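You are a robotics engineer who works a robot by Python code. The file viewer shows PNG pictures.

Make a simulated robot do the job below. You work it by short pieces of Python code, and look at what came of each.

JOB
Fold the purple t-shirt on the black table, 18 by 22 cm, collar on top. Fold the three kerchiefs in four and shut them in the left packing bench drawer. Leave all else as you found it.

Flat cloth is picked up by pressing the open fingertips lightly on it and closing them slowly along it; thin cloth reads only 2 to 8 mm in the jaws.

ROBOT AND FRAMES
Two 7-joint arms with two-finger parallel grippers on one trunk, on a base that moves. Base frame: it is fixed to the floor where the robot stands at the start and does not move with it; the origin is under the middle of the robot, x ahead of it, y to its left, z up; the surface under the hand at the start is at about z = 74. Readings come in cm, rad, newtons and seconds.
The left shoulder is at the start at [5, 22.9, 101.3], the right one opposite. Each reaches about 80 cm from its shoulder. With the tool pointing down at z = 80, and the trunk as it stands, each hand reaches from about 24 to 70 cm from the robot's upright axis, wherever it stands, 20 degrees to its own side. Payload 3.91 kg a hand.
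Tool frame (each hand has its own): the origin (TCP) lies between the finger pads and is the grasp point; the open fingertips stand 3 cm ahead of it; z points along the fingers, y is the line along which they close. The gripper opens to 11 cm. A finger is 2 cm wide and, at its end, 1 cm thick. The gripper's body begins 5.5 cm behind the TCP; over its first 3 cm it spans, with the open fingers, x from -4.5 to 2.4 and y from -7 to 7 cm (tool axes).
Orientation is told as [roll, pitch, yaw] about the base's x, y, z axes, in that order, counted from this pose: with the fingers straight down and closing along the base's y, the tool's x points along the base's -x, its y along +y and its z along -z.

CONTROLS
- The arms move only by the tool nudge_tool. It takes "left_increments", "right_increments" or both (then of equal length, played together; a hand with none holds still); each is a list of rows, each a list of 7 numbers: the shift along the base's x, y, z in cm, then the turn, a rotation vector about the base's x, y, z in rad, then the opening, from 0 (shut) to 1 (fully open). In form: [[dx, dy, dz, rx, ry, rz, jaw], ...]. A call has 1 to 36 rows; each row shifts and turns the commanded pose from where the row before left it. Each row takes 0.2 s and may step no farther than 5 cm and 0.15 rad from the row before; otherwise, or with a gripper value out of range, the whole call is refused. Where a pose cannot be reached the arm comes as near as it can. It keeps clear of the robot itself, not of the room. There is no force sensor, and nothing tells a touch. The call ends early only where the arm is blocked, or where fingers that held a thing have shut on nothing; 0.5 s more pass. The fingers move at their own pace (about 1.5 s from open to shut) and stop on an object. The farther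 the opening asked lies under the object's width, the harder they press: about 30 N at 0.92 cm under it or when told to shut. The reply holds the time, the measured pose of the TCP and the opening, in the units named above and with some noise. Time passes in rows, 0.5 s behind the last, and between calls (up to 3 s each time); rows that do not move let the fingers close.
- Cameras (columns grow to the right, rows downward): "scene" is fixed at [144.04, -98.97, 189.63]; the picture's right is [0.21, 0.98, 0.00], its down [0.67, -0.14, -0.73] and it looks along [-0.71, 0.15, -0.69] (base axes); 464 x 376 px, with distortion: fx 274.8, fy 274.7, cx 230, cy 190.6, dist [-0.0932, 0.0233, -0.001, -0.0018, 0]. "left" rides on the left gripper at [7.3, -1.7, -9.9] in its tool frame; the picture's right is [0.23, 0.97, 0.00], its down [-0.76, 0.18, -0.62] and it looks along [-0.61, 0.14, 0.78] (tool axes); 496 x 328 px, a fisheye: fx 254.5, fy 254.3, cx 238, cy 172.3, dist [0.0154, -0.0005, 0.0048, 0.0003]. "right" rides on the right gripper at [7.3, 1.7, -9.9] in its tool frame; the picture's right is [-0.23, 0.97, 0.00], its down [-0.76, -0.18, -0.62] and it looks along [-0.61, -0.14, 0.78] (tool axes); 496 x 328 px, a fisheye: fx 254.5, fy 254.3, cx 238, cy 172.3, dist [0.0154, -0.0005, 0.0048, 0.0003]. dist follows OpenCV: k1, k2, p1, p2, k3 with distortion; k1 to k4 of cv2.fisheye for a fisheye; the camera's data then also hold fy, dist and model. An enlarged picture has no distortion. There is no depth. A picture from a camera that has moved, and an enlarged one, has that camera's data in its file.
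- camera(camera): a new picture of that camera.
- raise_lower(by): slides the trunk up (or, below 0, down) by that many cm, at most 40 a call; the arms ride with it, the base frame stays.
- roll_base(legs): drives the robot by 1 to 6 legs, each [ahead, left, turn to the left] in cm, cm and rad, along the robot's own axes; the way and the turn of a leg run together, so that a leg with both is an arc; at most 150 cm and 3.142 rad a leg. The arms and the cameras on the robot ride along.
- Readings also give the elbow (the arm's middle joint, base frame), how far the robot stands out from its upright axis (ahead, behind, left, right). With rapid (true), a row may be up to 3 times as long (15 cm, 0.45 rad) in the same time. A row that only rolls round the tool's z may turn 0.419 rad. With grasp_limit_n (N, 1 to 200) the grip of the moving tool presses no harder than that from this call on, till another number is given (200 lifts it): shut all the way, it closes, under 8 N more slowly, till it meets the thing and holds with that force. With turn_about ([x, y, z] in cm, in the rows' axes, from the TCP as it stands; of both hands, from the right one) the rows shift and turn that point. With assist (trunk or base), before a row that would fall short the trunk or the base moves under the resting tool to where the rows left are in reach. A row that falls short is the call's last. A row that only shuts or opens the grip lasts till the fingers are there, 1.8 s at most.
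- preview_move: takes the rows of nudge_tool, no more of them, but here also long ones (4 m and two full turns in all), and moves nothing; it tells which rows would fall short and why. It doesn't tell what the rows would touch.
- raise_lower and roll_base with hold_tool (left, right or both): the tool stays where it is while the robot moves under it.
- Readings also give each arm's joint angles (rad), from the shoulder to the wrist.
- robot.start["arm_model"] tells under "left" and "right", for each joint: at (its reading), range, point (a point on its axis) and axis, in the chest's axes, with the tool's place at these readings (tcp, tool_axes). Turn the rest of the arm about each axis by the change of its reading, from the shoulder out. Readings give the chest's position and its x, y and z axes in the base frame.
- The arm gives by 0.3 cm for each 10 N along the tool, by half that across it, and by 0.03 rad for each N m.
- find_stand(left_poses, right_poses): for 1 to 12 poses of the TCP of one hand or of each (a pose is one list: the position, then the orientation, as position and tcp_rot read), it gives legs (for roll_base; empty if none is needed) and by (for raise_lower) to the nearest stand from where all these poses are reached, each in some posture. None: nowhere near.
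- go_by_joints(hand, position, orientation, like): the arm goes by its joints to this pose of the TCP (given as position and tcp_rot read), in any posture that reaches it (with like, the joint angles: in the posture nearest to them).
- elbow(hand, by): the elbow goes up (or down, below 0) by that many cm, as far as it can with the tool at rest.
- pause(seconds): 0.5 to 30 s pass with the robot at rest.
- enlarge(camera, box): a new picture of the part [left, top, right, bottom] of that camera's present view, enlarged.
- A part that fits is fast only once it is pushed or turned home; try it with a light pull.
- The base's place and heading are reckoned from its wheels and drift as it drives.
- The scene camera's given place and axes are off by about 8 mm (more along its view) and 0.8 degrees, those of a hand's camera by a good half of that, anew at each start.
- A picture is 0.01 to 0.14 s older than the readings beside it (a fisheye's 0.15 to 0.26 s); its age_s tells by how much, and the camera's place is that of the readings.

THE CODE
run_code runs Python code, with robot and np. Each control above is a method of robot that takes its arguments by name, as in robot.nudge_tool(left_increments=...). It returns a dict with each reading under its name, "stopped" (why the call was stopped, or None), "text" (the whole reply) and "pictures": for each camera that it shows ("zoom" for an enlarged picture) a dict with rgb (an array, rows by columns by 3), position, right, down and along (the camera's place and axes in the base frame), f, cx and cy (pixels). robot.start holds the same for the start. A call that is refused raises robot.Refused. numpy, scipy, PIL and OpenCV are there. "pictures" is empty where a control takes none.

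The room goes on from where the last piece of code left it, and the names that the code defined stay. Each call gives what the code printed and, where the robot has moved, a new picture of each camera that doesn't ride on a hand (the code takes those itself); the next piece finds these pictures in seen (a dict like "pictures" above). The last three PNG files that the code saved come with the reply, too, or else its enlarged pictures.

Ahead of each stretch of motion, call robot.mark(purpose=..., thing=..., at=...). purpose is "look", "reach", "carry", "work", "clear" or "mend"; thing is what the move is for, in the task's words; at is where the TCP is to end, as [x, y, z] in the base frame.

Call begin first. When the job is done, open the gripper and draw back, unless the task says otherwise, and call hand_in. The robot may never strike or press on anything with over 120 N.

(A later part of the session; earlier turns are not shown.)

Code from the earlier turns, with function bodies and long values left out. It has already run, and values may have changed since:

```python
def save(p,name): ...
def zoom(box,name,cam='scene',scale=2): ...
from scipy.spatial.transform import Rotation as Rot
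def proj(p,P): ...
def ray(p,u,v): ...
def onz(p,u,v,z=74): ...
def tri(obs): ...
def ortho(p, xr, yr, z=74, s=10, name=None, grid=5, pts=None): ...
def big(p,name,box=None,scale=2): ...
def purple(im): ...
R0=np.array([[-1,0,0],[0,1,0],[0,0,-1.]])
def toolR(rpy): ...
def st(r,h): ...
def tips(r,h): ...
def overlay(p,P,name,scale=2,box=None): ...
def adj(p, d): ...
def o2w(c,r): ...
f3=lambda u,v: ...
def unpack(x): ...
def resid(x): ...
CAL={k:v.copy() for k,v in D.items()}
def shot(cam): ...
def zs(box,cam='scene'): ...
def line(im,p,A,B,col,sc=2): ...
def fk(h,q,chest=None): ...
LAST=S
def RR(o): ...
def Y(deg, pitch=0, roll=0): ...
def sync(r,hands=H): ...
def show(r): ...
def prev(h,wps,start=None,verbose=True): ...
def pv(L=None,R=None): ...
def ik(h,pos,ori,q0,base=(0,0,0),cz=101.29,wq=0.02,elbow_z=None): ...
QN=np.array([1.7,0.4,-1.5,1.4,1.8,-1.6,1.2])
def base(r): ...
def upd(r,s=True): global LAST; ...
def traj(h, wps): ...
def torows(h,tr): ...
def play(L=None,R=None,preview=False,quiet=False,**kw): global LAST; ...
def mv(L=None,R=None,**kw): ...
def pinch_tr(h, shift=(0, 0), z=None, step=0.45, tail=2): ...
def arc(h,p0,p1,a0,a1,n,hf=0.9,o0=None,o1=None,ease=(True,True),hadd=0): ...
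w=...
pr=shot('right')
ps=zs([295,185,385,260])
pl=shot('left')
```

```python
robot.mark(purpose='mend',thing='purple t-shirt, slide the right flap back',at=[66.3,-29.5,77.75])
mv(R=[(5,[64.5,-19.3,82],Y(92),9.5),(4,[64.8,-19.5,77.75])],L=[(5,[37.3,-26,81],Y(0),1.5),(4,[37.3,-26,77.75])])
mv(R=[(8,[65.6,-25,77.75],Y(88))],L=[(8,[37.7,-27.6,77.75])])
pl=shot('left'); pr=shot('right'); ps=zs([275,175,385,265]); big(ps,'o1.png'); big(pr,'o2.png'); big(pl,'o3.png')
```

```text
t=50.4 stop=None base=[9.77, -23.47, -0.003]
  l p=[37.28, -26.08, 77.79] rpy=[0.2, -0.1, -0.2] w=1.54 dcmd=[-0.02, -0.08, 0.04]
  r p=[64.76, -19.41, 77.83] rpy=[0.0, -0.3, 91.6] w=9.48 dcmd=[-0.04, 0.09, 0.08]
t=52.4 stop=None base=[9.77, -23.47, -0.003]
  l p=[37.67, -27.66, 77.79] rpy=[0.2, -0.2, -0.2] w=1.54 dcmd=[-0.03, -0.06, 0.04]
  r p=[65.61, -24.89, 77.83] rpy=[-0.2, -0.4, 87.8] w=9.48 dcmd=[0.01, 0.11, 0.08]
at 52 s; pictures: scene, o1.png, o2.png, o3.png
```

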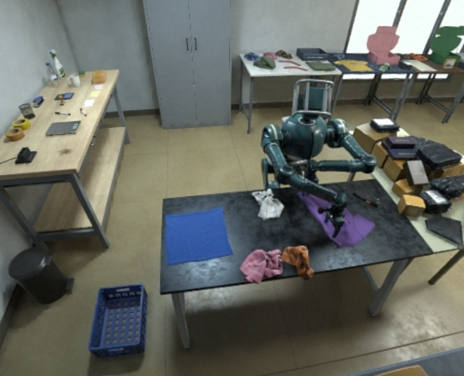

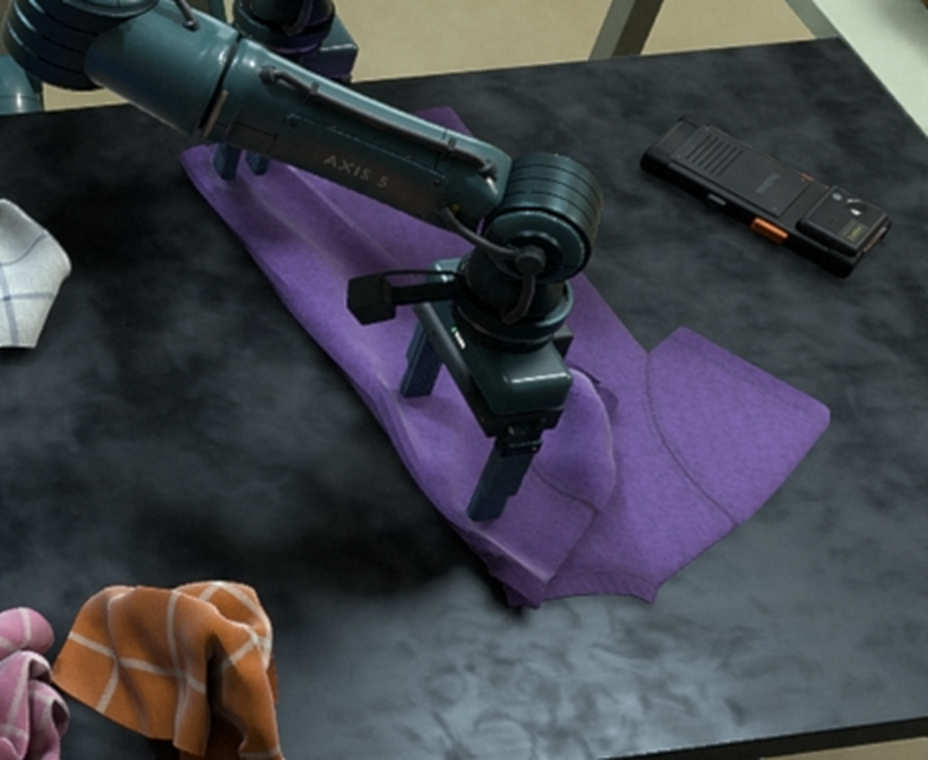

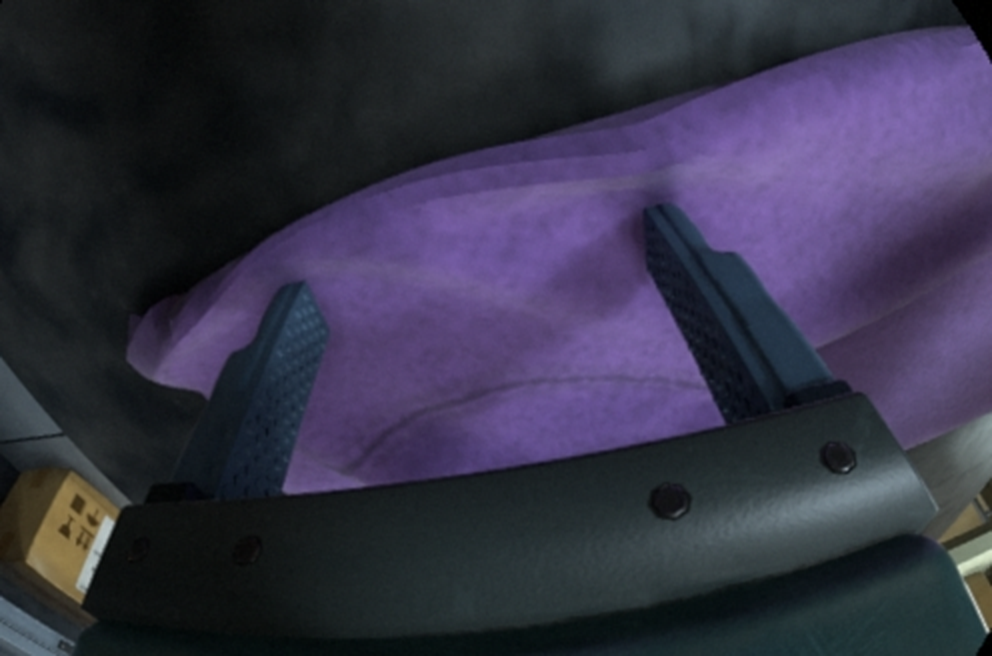

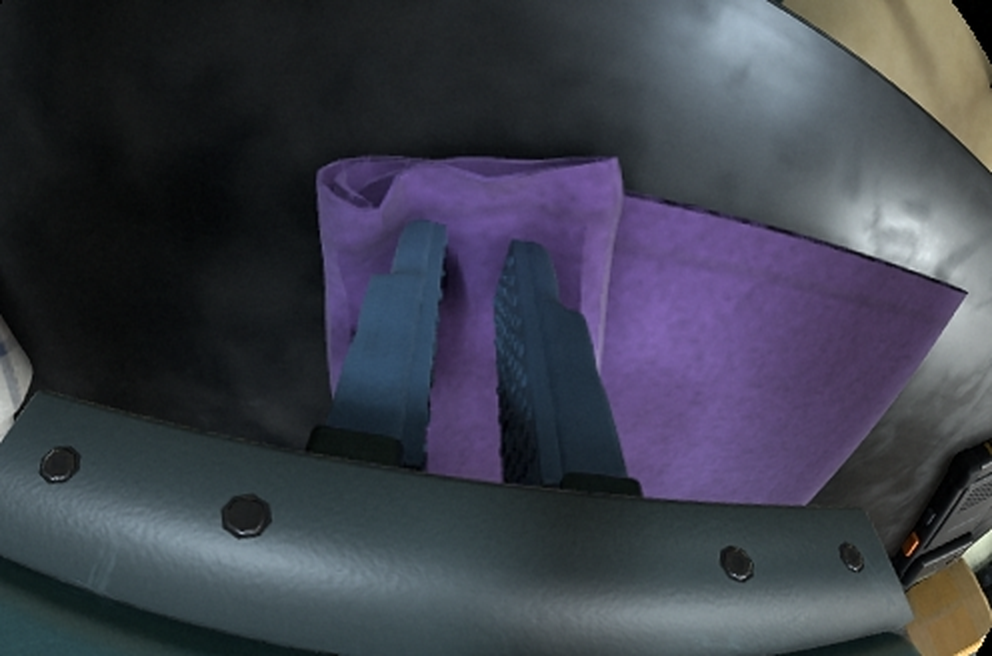

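```python
ortho(ps,(50,85),(-38,6),z=75.0,s=20,name='o1.png',grid=2)
ortho(pr,(50,85),(-38,6),z=75.0,s=20,name='o2.png',grid=2)
ortho(pl,(28,52),(-42,-2),z=74.7,s=20,name='o3.png',grid=2)
```

```text
at 52 s; pictures: o1.png, o2.png, o3.png
```

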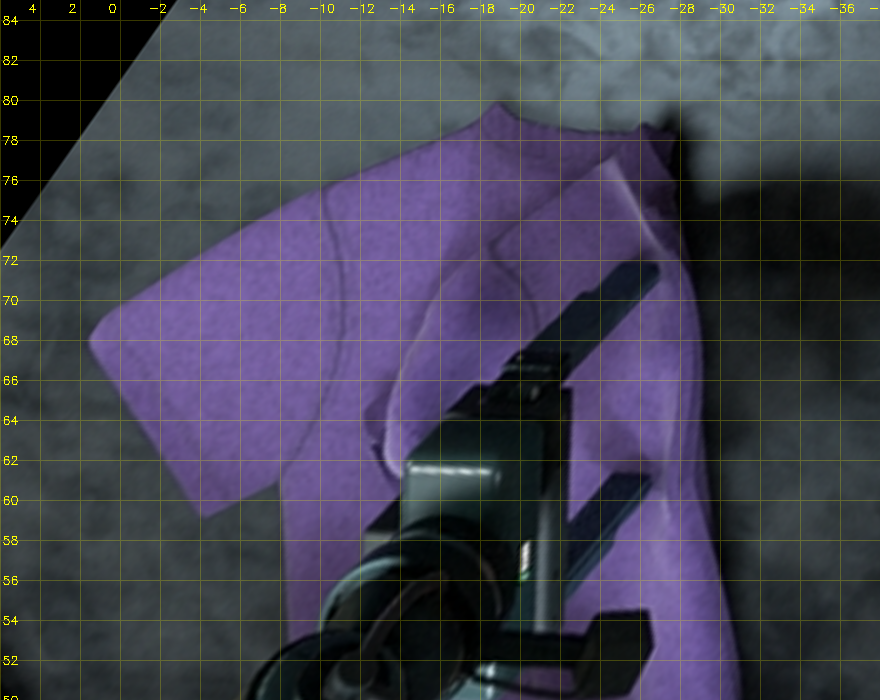

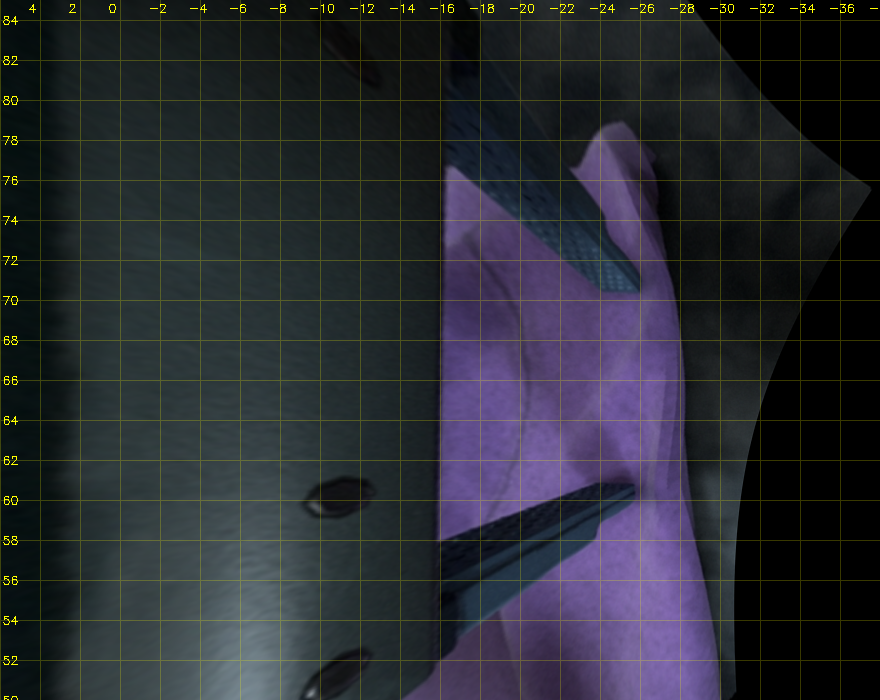

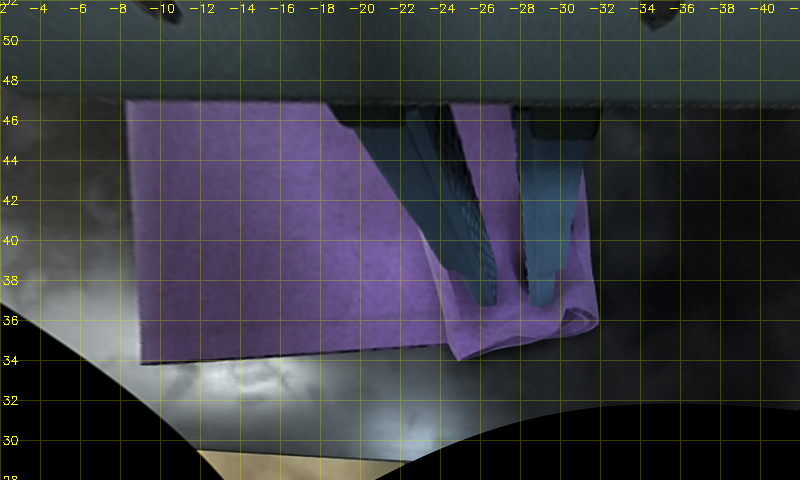

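```python
robot.mark(purpose='mend',thing='purple t-shirt, pinch the right flap again',at=[64.6,-16,77.6])
mv(R=[(3,[65.4,-24,82],Y(89),6),(4,[64.6,-16.3,81],Y(90),3.4),(4,[64.6,-16.2,77.5])],L=[(3,[37.3,-27.3,80.5],None,2.8),(4,[36.7,-26.4,80],Y(5),2.8),(4,[36.7,-26.4,77.5])])
pl=shot('left'); pr=shot('right'); big(pr,'o2.png'); big(pl,'o3.png')
```

```text
t=54.9 stop=None base=[9.77, -23.46, -0.003]
  l p=[36.72, -26.47, 77.57] rpy=[0.0, -0.1, 4.7] w=2.83 dcmd=[0.02, -0.07, 0.07]
  r p=[64.54, -16.12, 77.61] rpy=[-0.2, -0.4, 89.7] w=3.36 dcmd=[-0.06, 0.08, 0.11]
at 55 s; pictures: scene, o2.png, o3.png
```

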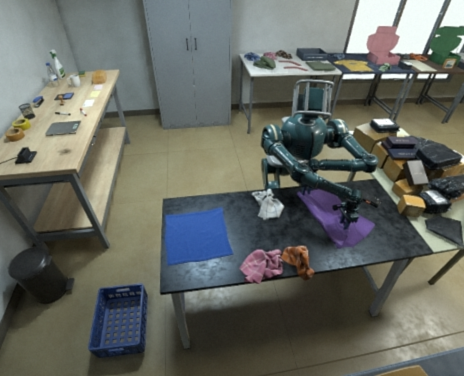

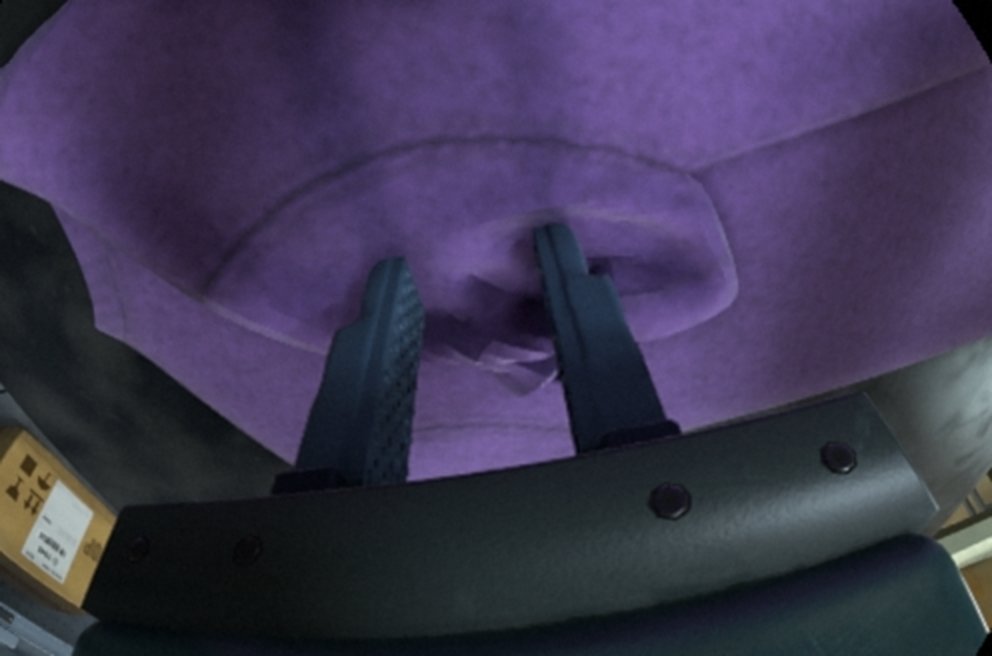

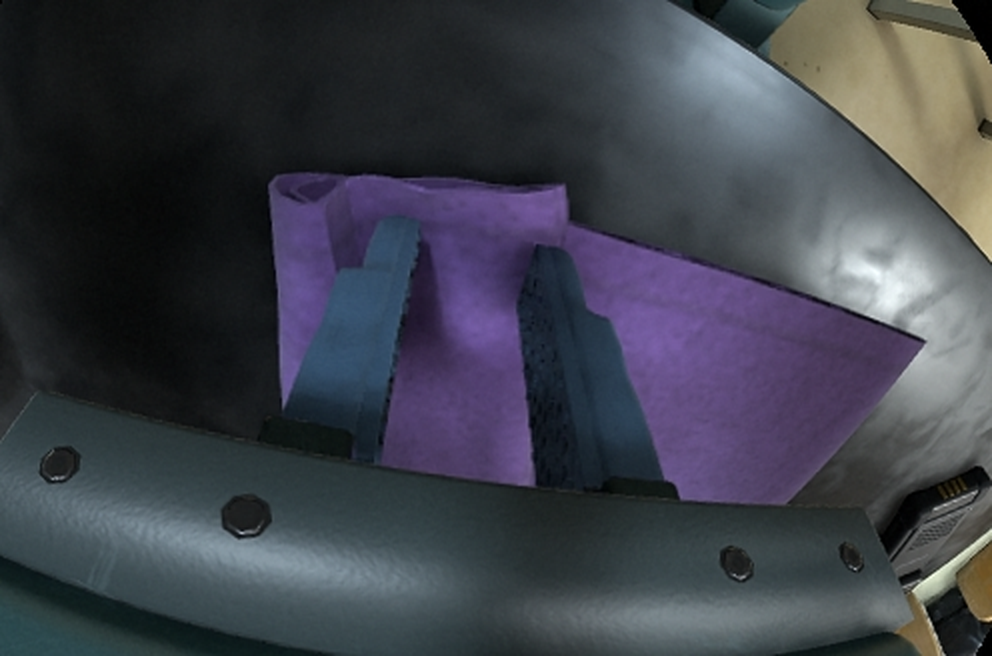

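```python
play(L=pinch_tr('left',(0.09,-1),77.45),R=pinch_tr('right',(0,0),77.5))
mv(L=[(5,[36.9,-29.5,81.0])],R=[(5,[65.2,-21,84])])
pl=shot('left'); pr=shot('right'); ps=zs([275,175,385,265]); big(ps,'o1.png'); big(pr,'o2.png'); big(pl,'o3.png')
```

```text
t=62.2 stop=None base=[9.77, -23.47, -0.003]
  l p=[36.78, -27.65, 77.58] rpy=[-0.1, -0.2, 4.7] w=0.46 dcmd=[-0.03, -0.05, 0.13]
  r p=[64.58, -16.15, 77.6] rpy=[-0.2, -0.3, 89.7] w=0.39 dcmd=[-0.02, 0.05, 0.1]
t=63.7 stop=None base=[9.77, -23.47, -0.003]
  l p=[36.87, -29.55, 80.99] rpy=[-0.1, -0.2, 4.7] w=0.44 dcmd=[-0.03, -0.05, -0.01]
  r p=[65.2, -20.92, 84.12] rpy=[-0.2, -0.4, 89.7] w=0.39 dcmd=[0.0, 0.08, 0.12]
at 64 s; pictures: scene, o1.png, o2.png, o3.png
```

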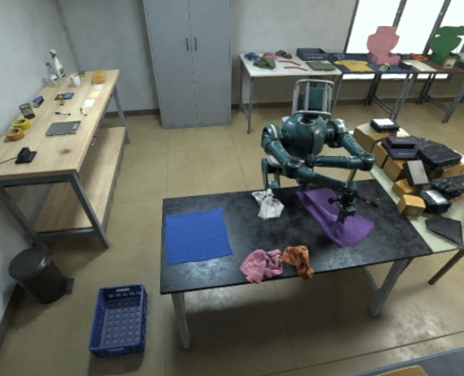

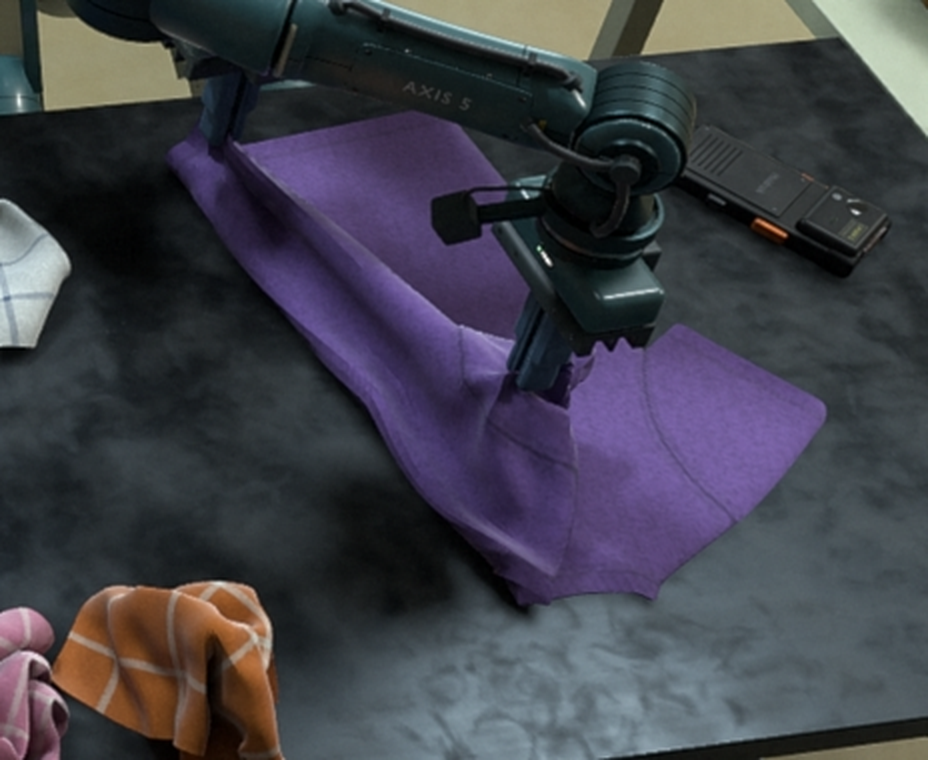

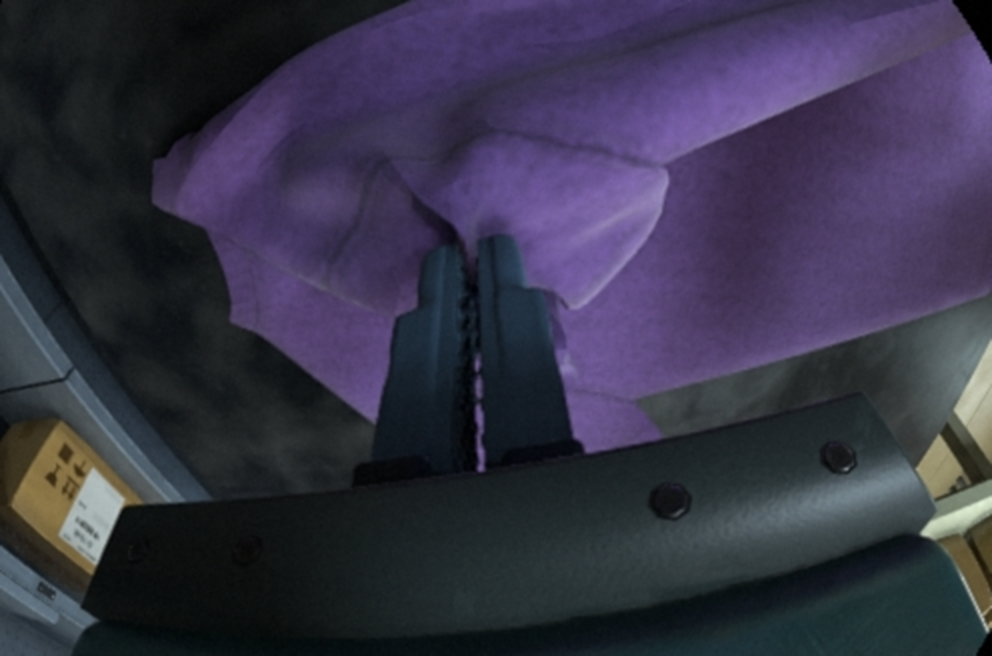

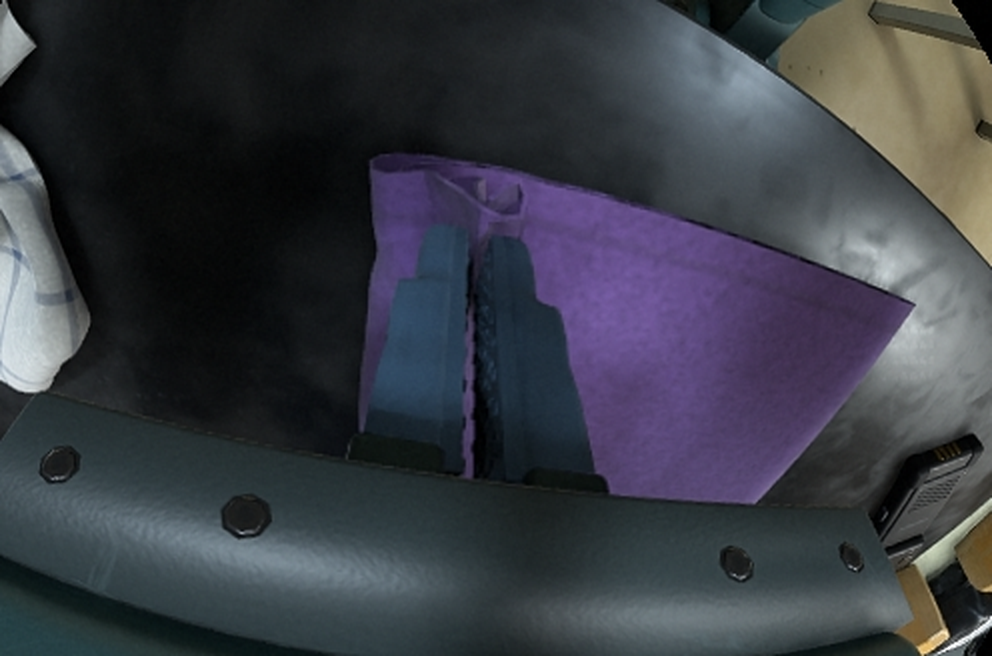

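```python
robot.mark(purpose='mend',thing='purple t-shirt, lay the right flap anew',at=[66.3,-24.7,78.3])
mv(L=[(4,[37.1,-33,82.2]),(6,[37.3,-37.5,80.8])],R=[(4,[66,-30,87.3]),(3,[66.5,-36,86.8]),(3,[66.7,-39.5,84.3])])
pl=shot('left'); pr=shot('right'); ps=zs([275,175,385,265]); big(ps,'o1.png'); big(pr,'o2.png'); big(pl,'o3.png')
```

```text
t=66.5 stop=None base=[9.77, -23.47, -0.003]
  l p=[37.24, -37.6, 80.78] rpy=[-0.1, -0.2, 4.6] w=0.44 dcmd=[-0.06, -0.1, -0.02]
  r p=[66.62, -39.46, 84.42] rpy=[-0.2, -0.4, 89.6] w=0.39 dcmd=[-0.08, 0.04, 0.12]
at 67 s; pictures: scene, o1.png, o2.png, o3.png
```

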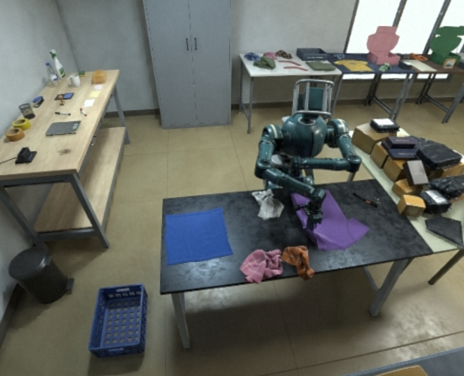

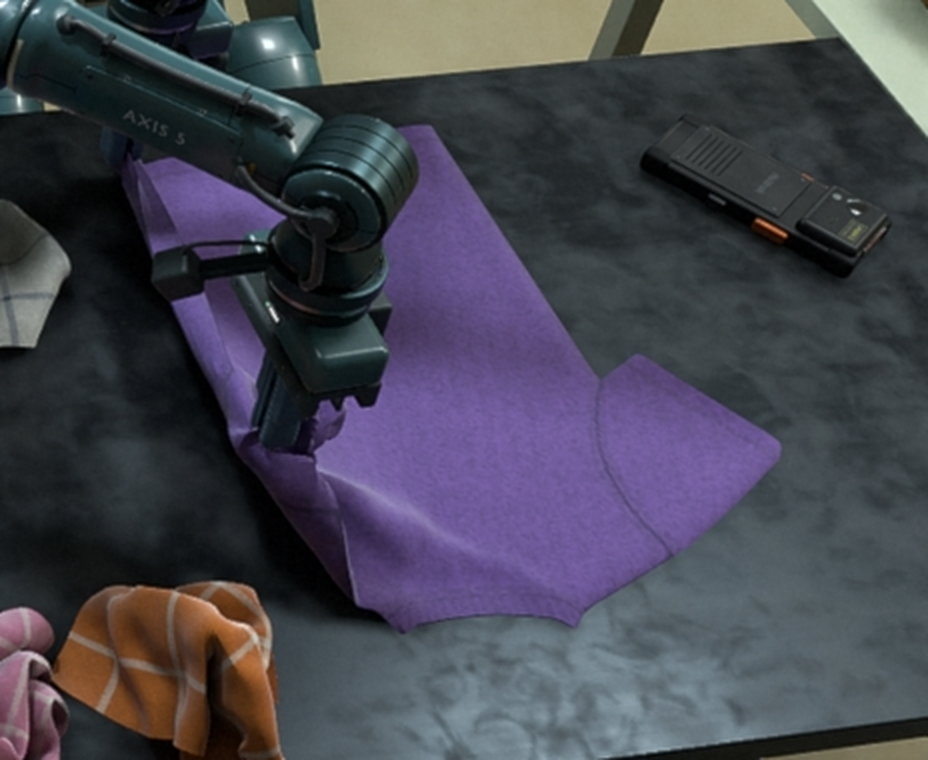

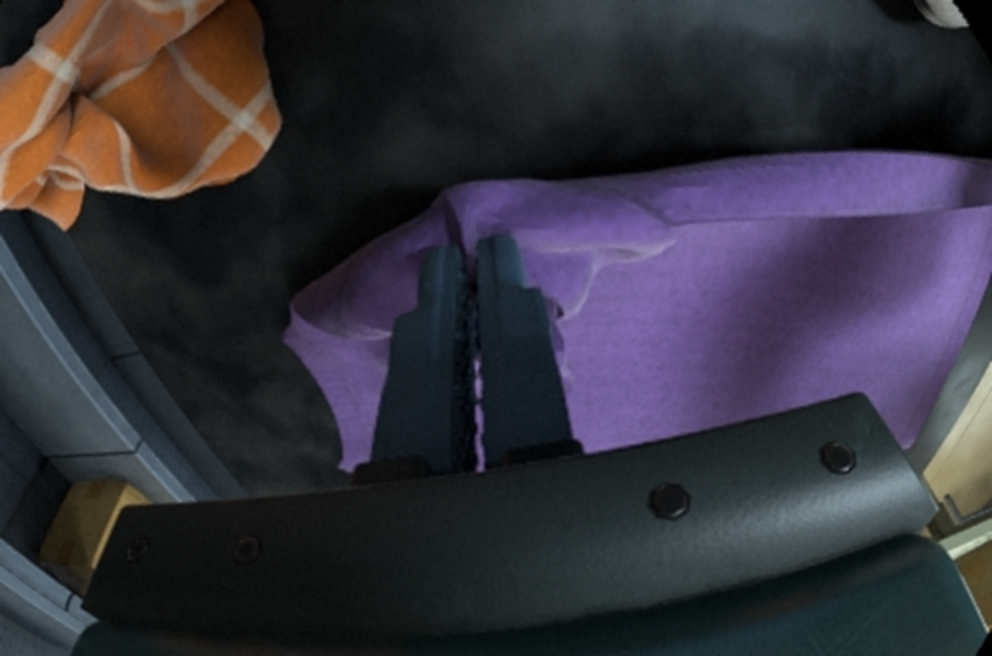

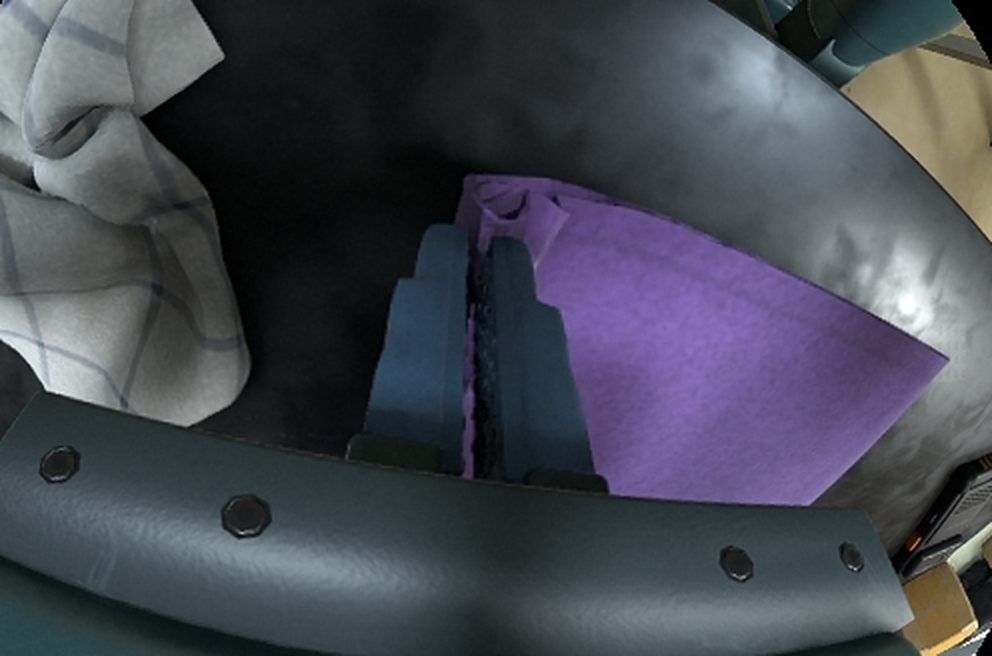

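```python
OFF=np.array([0,0.8,0.])
def zs(box,cam='scene'):
    q=adj(robot.enlarge(camera=cam,box=box)['pictures']['zoom'],CAL[cam])
    if cam=='scene': q['position']=q['position']+OFF
    return q
ps=zs([275,175,385,265])
ortho(ps,(28,85),(-48,5),z=74.3,s=14,name='o1.png',grid=5)
ortho(pl,(28,52),(-46,-6),z=74.3,s=20,name='o2.png',grid=2)
ortho(pr,(28,85),(-48,5),z=74.3,s=14,name='o3.png',grid=5)
```

```text
at 67 s; pictures: o1.png, o2.png, o3.png
```

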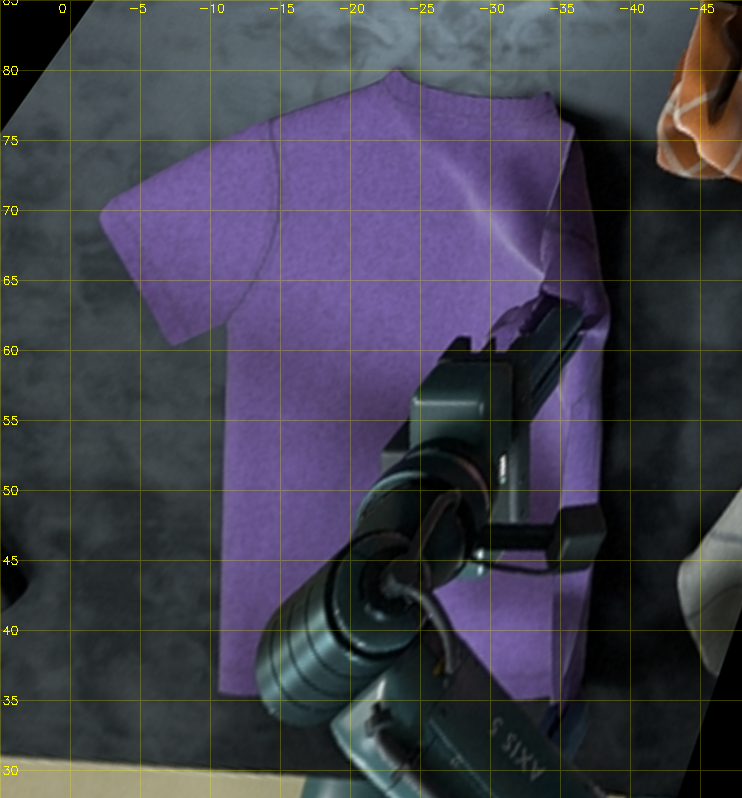

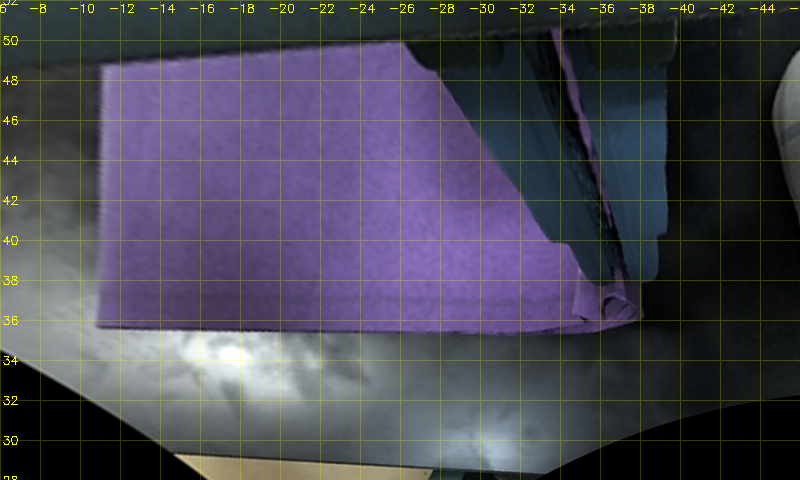

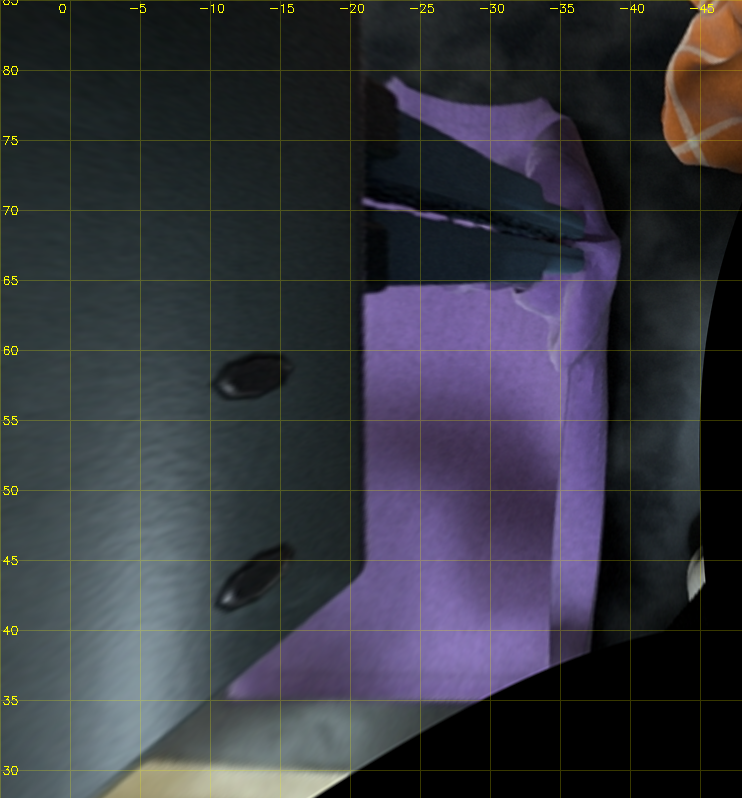

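```python
mv(L=[(3,[37.3,-36.2,80.3]),(4,[37.3,-34.6,78.5])],R=[(3,[66.8,-35.8,83.2]),(4,[66.8,-31.8,78.6])])
pl=shot('left'); pr=shot('right'); ps=zs([275,175,385,265])
ortho(ps,(28,85),(-48,5),z=74.6,s=14,name='o1.png',grid=5)
ortho(pl,(28,52),(-46,-6),z=74.6,s=20,name='o2.png',grid=2)
ortho(pr,(28,85),(-48,5),z=74.6,s=14,name='o3.png',grid=5)
```

```text
t=68.5 stop=None base=[9.77, -23.47, -0.003]
  l p=[37.23, -34.66, 78.5] rpy=[-0.1, -0.2, 4.7] w=0.44 dcmd=[-0.07, -0.06, 0.0]
  r p=[66.76, -31.72, 78.68] rpy=[-0.2, -0.3, 89.6] w=0.39 dcmd=[-0.04, 0.08, 0.08]
at 68 s; pictures: scene, o1.png, o2.png, o3.png
```

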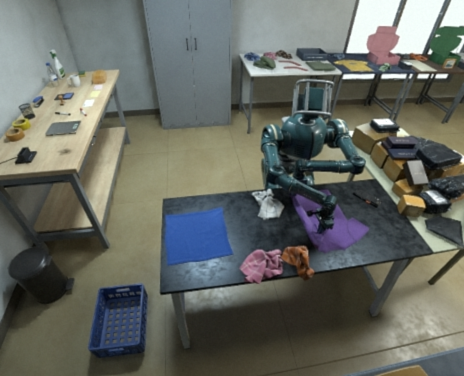

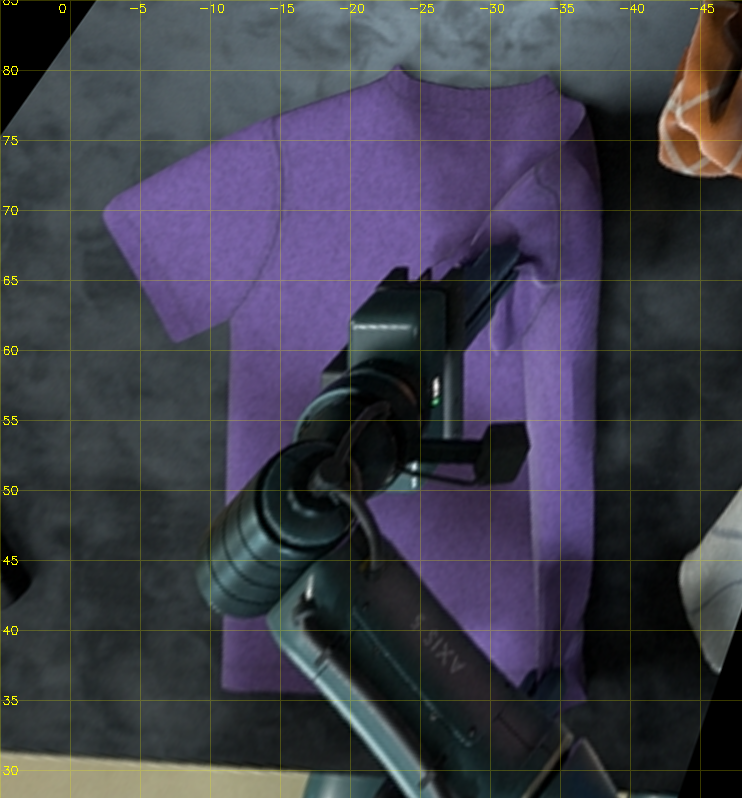

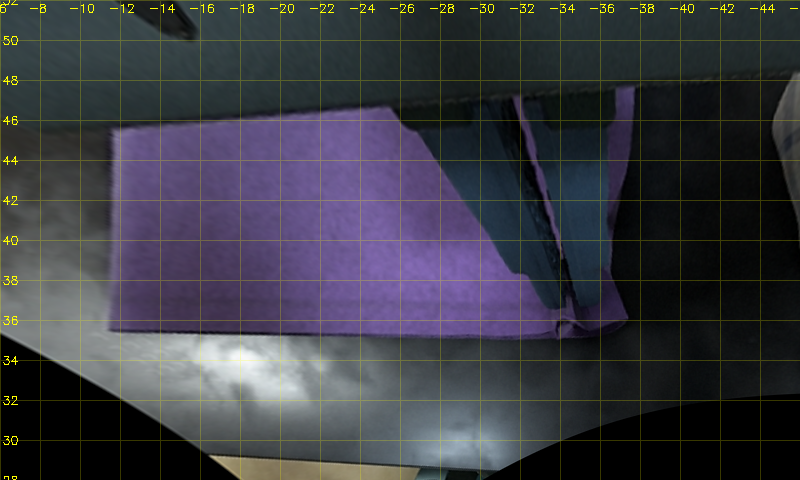

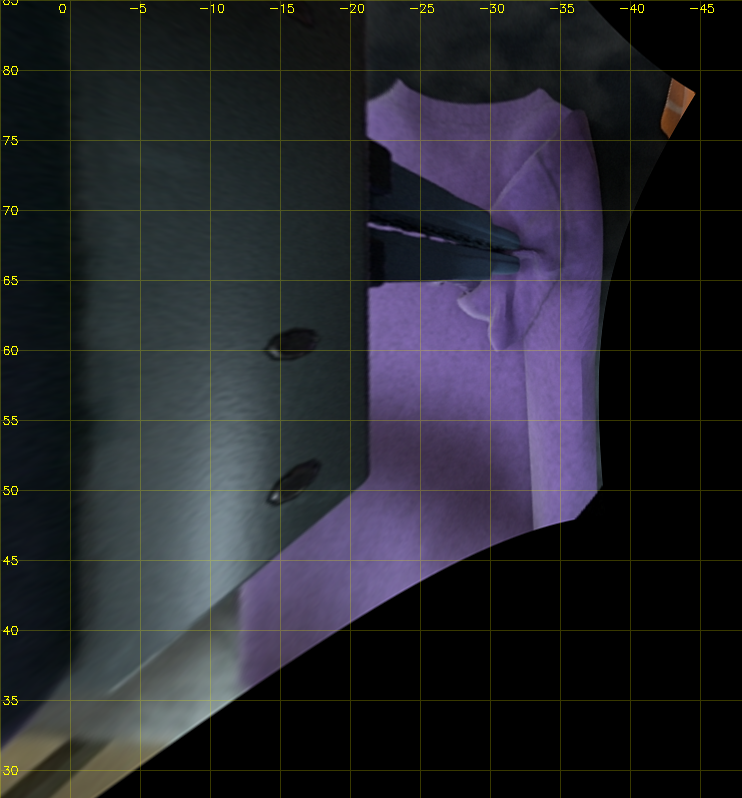

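```python
mv(L=[(3,[37.3,-33.4,78.3])],R=[(3,[66.8,-30.3,78.3])])
robot.mark(purpose='clear',thing='purple t-shirt',at=[62,-31,87])
mv(L=[(4,[37.3,-31.3,78.2],None,4.5),(2,[37.3,-31,81]),(4,[39,-27,88],Y(0),4.5)],R=[(4,[66.8,-30.3,78.2],None,4.5),(2,[66.8,-30.3,81]),(4,[62,-33,88],Y(70),4.5)])
pl=shot('left'); pr=shot('right'); ps=zs([275,175,385,265]); big(ps,'o1.png')
ortho(pl,(28,65),(-46,-6),z=74.6,s=20,name='o2.png',grid=2)
ortho(pr,(28,85),(-48,5),z=74.6,s=14,name='o3.png',grid=5)
```

```text
t=69.5 stop=None base=[9.77, -23.47, -0.003]
  l p=[37.27, -33.49, 78.3] rpy=[-0.2, -0.2, 4.7] w=0.44 dcmd=[-0.03, -0.09, 0.0]
  r p=[66.78, -30.18, 78.39] rpy=[-0.2, -0.3, 89.7] w=0.39 dcmd=[-0.02, 0.12, 0.09]
t=72.1 stop=None base=[9.77, -23.47, -0.003]
  l p=[38.98, -27.11, 88.0] rpy=[-0.1, -0.1, -0.1] w=4.51 dcmd=[-0.02, -0.11, 0.0]
  r p=[61.92, -32.92, 88.16] rpy=[0.0, -0.5, 69.6] w=4.53 dcmd=[-0.08, 0.08, 0.16]
at 72 s; pictures: scene, o1.png, o2.png, o3.png
```

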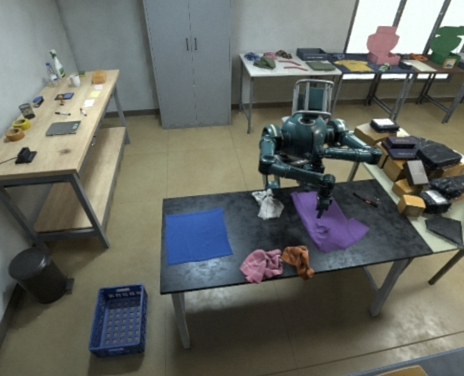

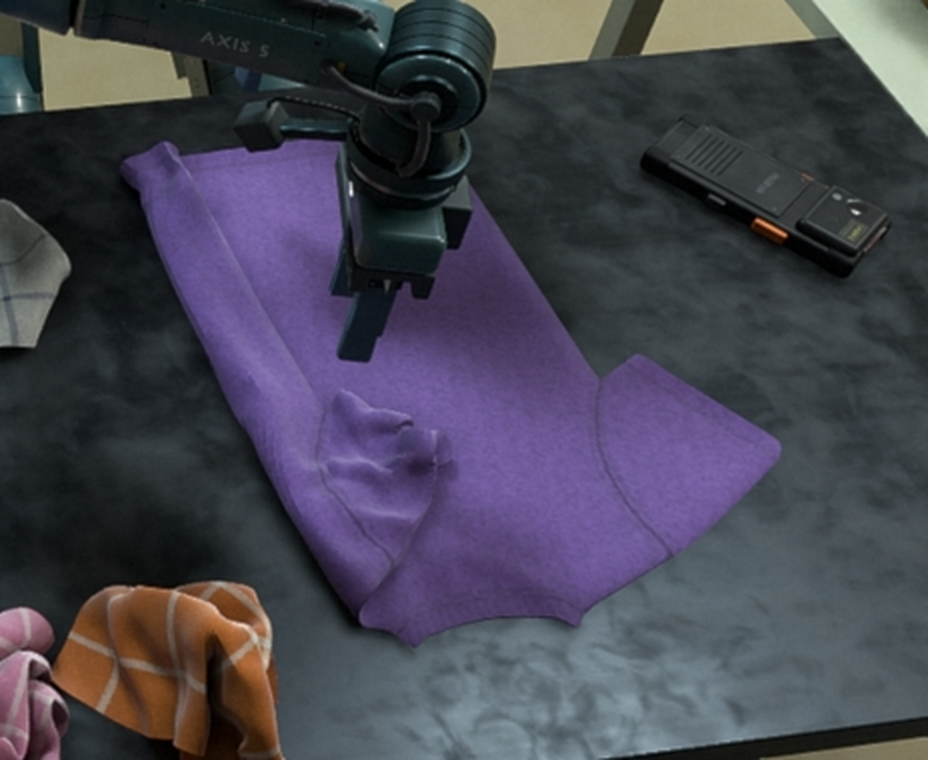

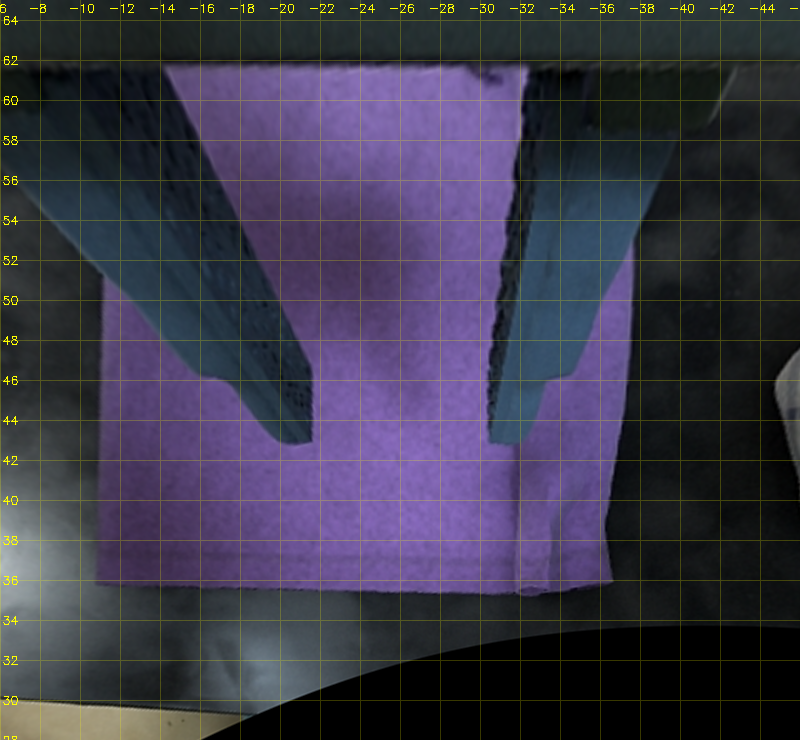

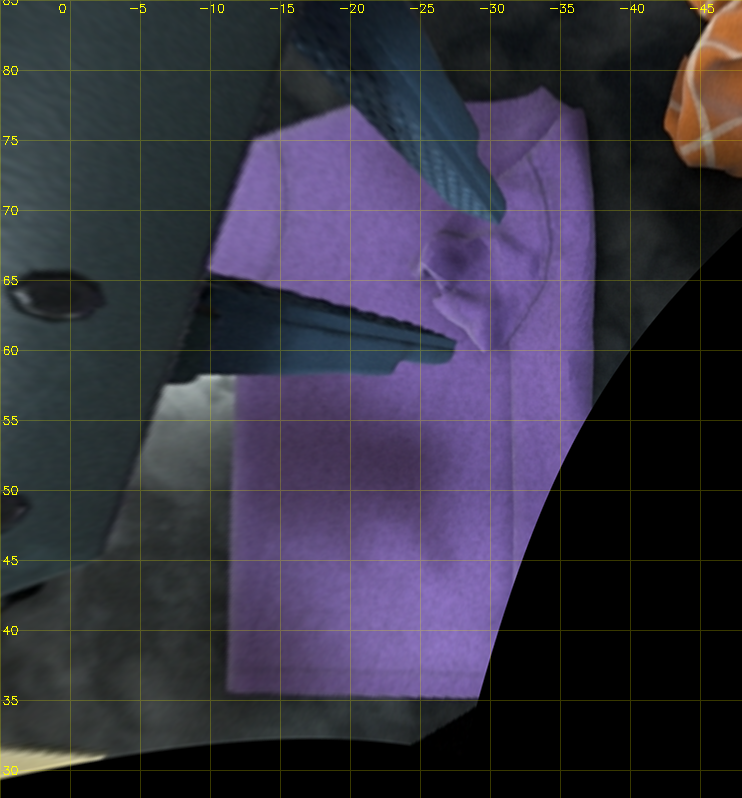

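```python
def foldR(phi,beta,yaw0,sign=1):
    # hand pose that follows an edge (yaw0) turned by phi about base x, leaning by beta only
    return Rot.from_euler('x',sign*phi,degrees=True)*Rot.from_euler('z',yaw0,degrees=True)*Rot.from_euler('x',-sign*(phi-beta),degrees=True)
for bx in (11,12,13.5):
    Bn=(bx,-28,0); print(bx)
    for h,pos,o in [('right',[37.3,-12.9,77],Y(0)),('right',[37.3,-12.9,77],Y(0,15)),('left',[66,-6.6,77],Y(29)),('left',[66.6,-19,88],foldR(90,20,29)),('left',[66.6,-29,78],foldR(180,40,29)),('left',[75.5,-21.5,77.4],Y(-90)),('left',[38,-21.5,78],Y(-90))]:
        q,e,el=ik(h,pos,o,QN,Bn,elbow_z=5); print('  ',h,pos,q.round(2),round(e,2))
d=np.array([9.77-13.5,-23.47+28,0])
pv(L=[([50,-5,88],Y(15)),(np.array([66,-6.6,84])+d,Y(29))],R=[([45,-38,88],Y(20)),([36,-30,88],Y(0))])
pv(L=[([50,-5,88],Y(15)),(np.array([66,-6.6,84])+d,Y(29)),(np.array([66,-6.6,77.3])+d,Y(29)),(np.array([66.6,-19,88])+d,foldR(90,20,29)),(np.array([66.6,-29,78])+d,foldR(180,40,29))],R=[([45,-38,88],Y(20)),(np.array([37.3,-12.9,84])+d,Y(0)),(np.array([37.3,-12.9,77.3])+d,Y(0)),(np.array([37.3,-17,81])+d,Y(0)),(np.array([37.3,-20,78])+d,Y(0))])
```

```text
11
   right [37.3, -12.9, 77] [ 1.76 -0.29 -1.86  1.67  1.73 -1.21  1.91] 0.0
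   right [37.3, -12.9, 77] [ 1.76 -0.27 -1.92  1.54  2.07 -1.16  1.63] 0.0
   left [66, -6.6, 77] [ 1.79  0.55 -2.12  1.34  1.87 -1.2   1.19] 0.0
   left [66.6, -19, 88] [ 1.75  0.29 -1.73  1.53  1.17 -1.65  1.32] 0.0
   left [66.6, -29, 78] [ 1.77 -0.4  -2.42  0.86  1.79 -1.45  0.64] 0.0
   left [75.5, -21.5, 77.4] [ 1.5  -0.2  -1.68  0.13  1.66 -1.47 -1.23] 0.57
   left [38, -21.5, 78] [ 1.77  0.44 -1.92  2.33  1.52 -1.26  0.3 ] 0.0
12
   right [37.3, -12.9, 77] [ 1.76 -0.3  -1.86  1.69  1.72 -1.21  1.94] 0.0
   right [37.3, -12.9, 77] [ 1.76 -0.27 -1.91  1.57  2.05 -1.15  1.66] 0.0
   left [66, -6.6, 77] [ 1.79  0.58 -2.11  1.4   1.84 -1.2   1.22] 0.0
   left [66.6, -19, 88] [ 1.75  0.3  -1.73  1.58  1.17 -1.67  1.35] 0.0
   left [66.6, -29, 78] [ 1.8  -0.39 -2.4   0.92  1.78 -1.45  0.68] 0.0
   left [75.5, -21.5, 77.4] [ 1.61 -0.2  -2.57  0.29  2.56 -1.36 -1.22] 0.02
   left [38, -21.5, 78] [ 1.77  0.43 -1.92  2.36  1.51 -1.26  0.34] 0.0
13.5
   right [37.3, -12.9, 77] [ 1.76 -0.32 -1.85  1.73  1.71 -1.21  1.99] 0.0
   right [37.3, -12.9, 77] [ 1.76 -0.28 -1.9   1.61  2.03 -1.14  1.71] 0.0
   left [66, -6.6, 77] [ 1.8   0.62 -2.1   1.48  1.81 -1.21  1.27] 0.0
   left [66.6, -19, 88] [ 1.75  0.32 -1.72  1.64  1.17 -1.7   1.39] 0.0
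   left [66.6, -29, 78] [ 1.79 -0.33 -2.3   1.02  1.68 -1.5   0.75] 0.0
   left [75.5, -21.5, 77.4] [ 1.74 -0.13 -2.57  0.59  2.56 -1.23 -1.13] 0.0
   left [38, -21.5, 78] [ 1.77  0.41 -1.91  2.4   1.5  -1.26  0.4 ] 0.0
every row is in reach
every row is in reach
at 72 s; pictures: scene
```

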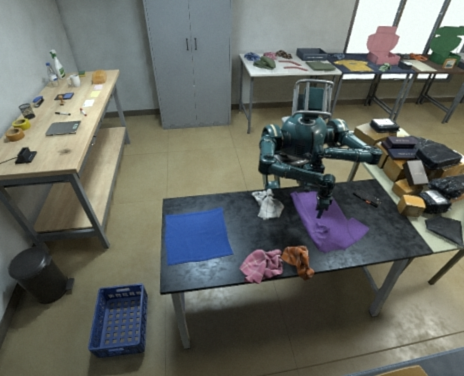

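```python
robot.mark(purpose='reach',thing='purple t-shirt, left sleeve and hem corner',at=[66,-6.6,77.1])
t0=LAST['time']
r=upd(robot.roll_base(legs=[[3.4,-4.5,0]])); print(r['text'].splitlines()[:3])
Lw=[(6,[48,-8,88],Y(12),3.2),(6,[63,-6,86],Y(26)),(6,[66,-6.6,81.5],Y(29),3.0)]
Rw=[(6,[50,-44,88],Y(35),3.2),(6,[39,-27,87],Y(5)),(6,[37.4,-12.9,81.5],Y(0),3.0)]
mv(L=Lw,R=Rw,preview=True)
```

```text
t=73.4 stop=None base=[13.22, -27.59, 0.0]
  l p=[42.31, -31.45, 87.95] rpy=[0.0, -0.1, 0.0] w=4.51 dcmd=[0.0, 0.0, 0.0]
  r p=[65.32, -37.28, 88.1] rpy=[0.1, -0.5, 69.7] w=4.53 dcmd=[0.0, 0.0, 0.0]
['time: 73.4', 'left_position: [42.31, -31.45, 87.95]', 'left_tcp_rot: [0.0, -0.001, 0.0]']
preview: every row is in reach
left 18 rows; max step 5.30 cm 0.041 rad
right 18 rows; max step 4.21 cm 0.101 rad
at 73 s; pictures: scene
```

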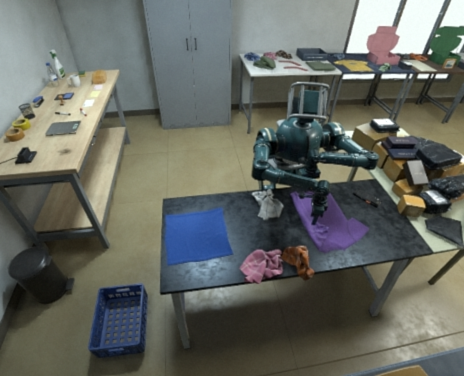

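```python
Lw[0]=(7,)+Lw[0][1:]; Rw[0]=(7,)+Rw[0][1:]
mv(L=Lw,R=Rw)
pl=shot('left'); pr=shot('right'); ps=zs([275,175,385,265])
ortho(pl,(54,84),(-28,8),z=74.3,s=20,name='o1.png',grid=2)
ortho(pr,(28,52),(-42,-2),z=74.3,s=20,name='o2.png',grid=2)
ortho(ps,(28,85),(-48,5),z=74.3,s=14,name='o3.png',grid=5)
```

```text
t=77.5 stop=None base=[13.24, -27.61, 0.0]
  l p=[66.05, -6.68, 81.49] rpy=[0.1, -0.1, 28.8] w=3.10 dcmd=[0.05, -0.08, -0.01]
  r p=[37.38, -12.87, 81.47] rpy=[0.0, 0.1, 0.1] w=3.13 dcmd=[-0.02, 0.03, -0.03]
at 78 s; pictures: scene, o1.png, o2.png, o3.png
```

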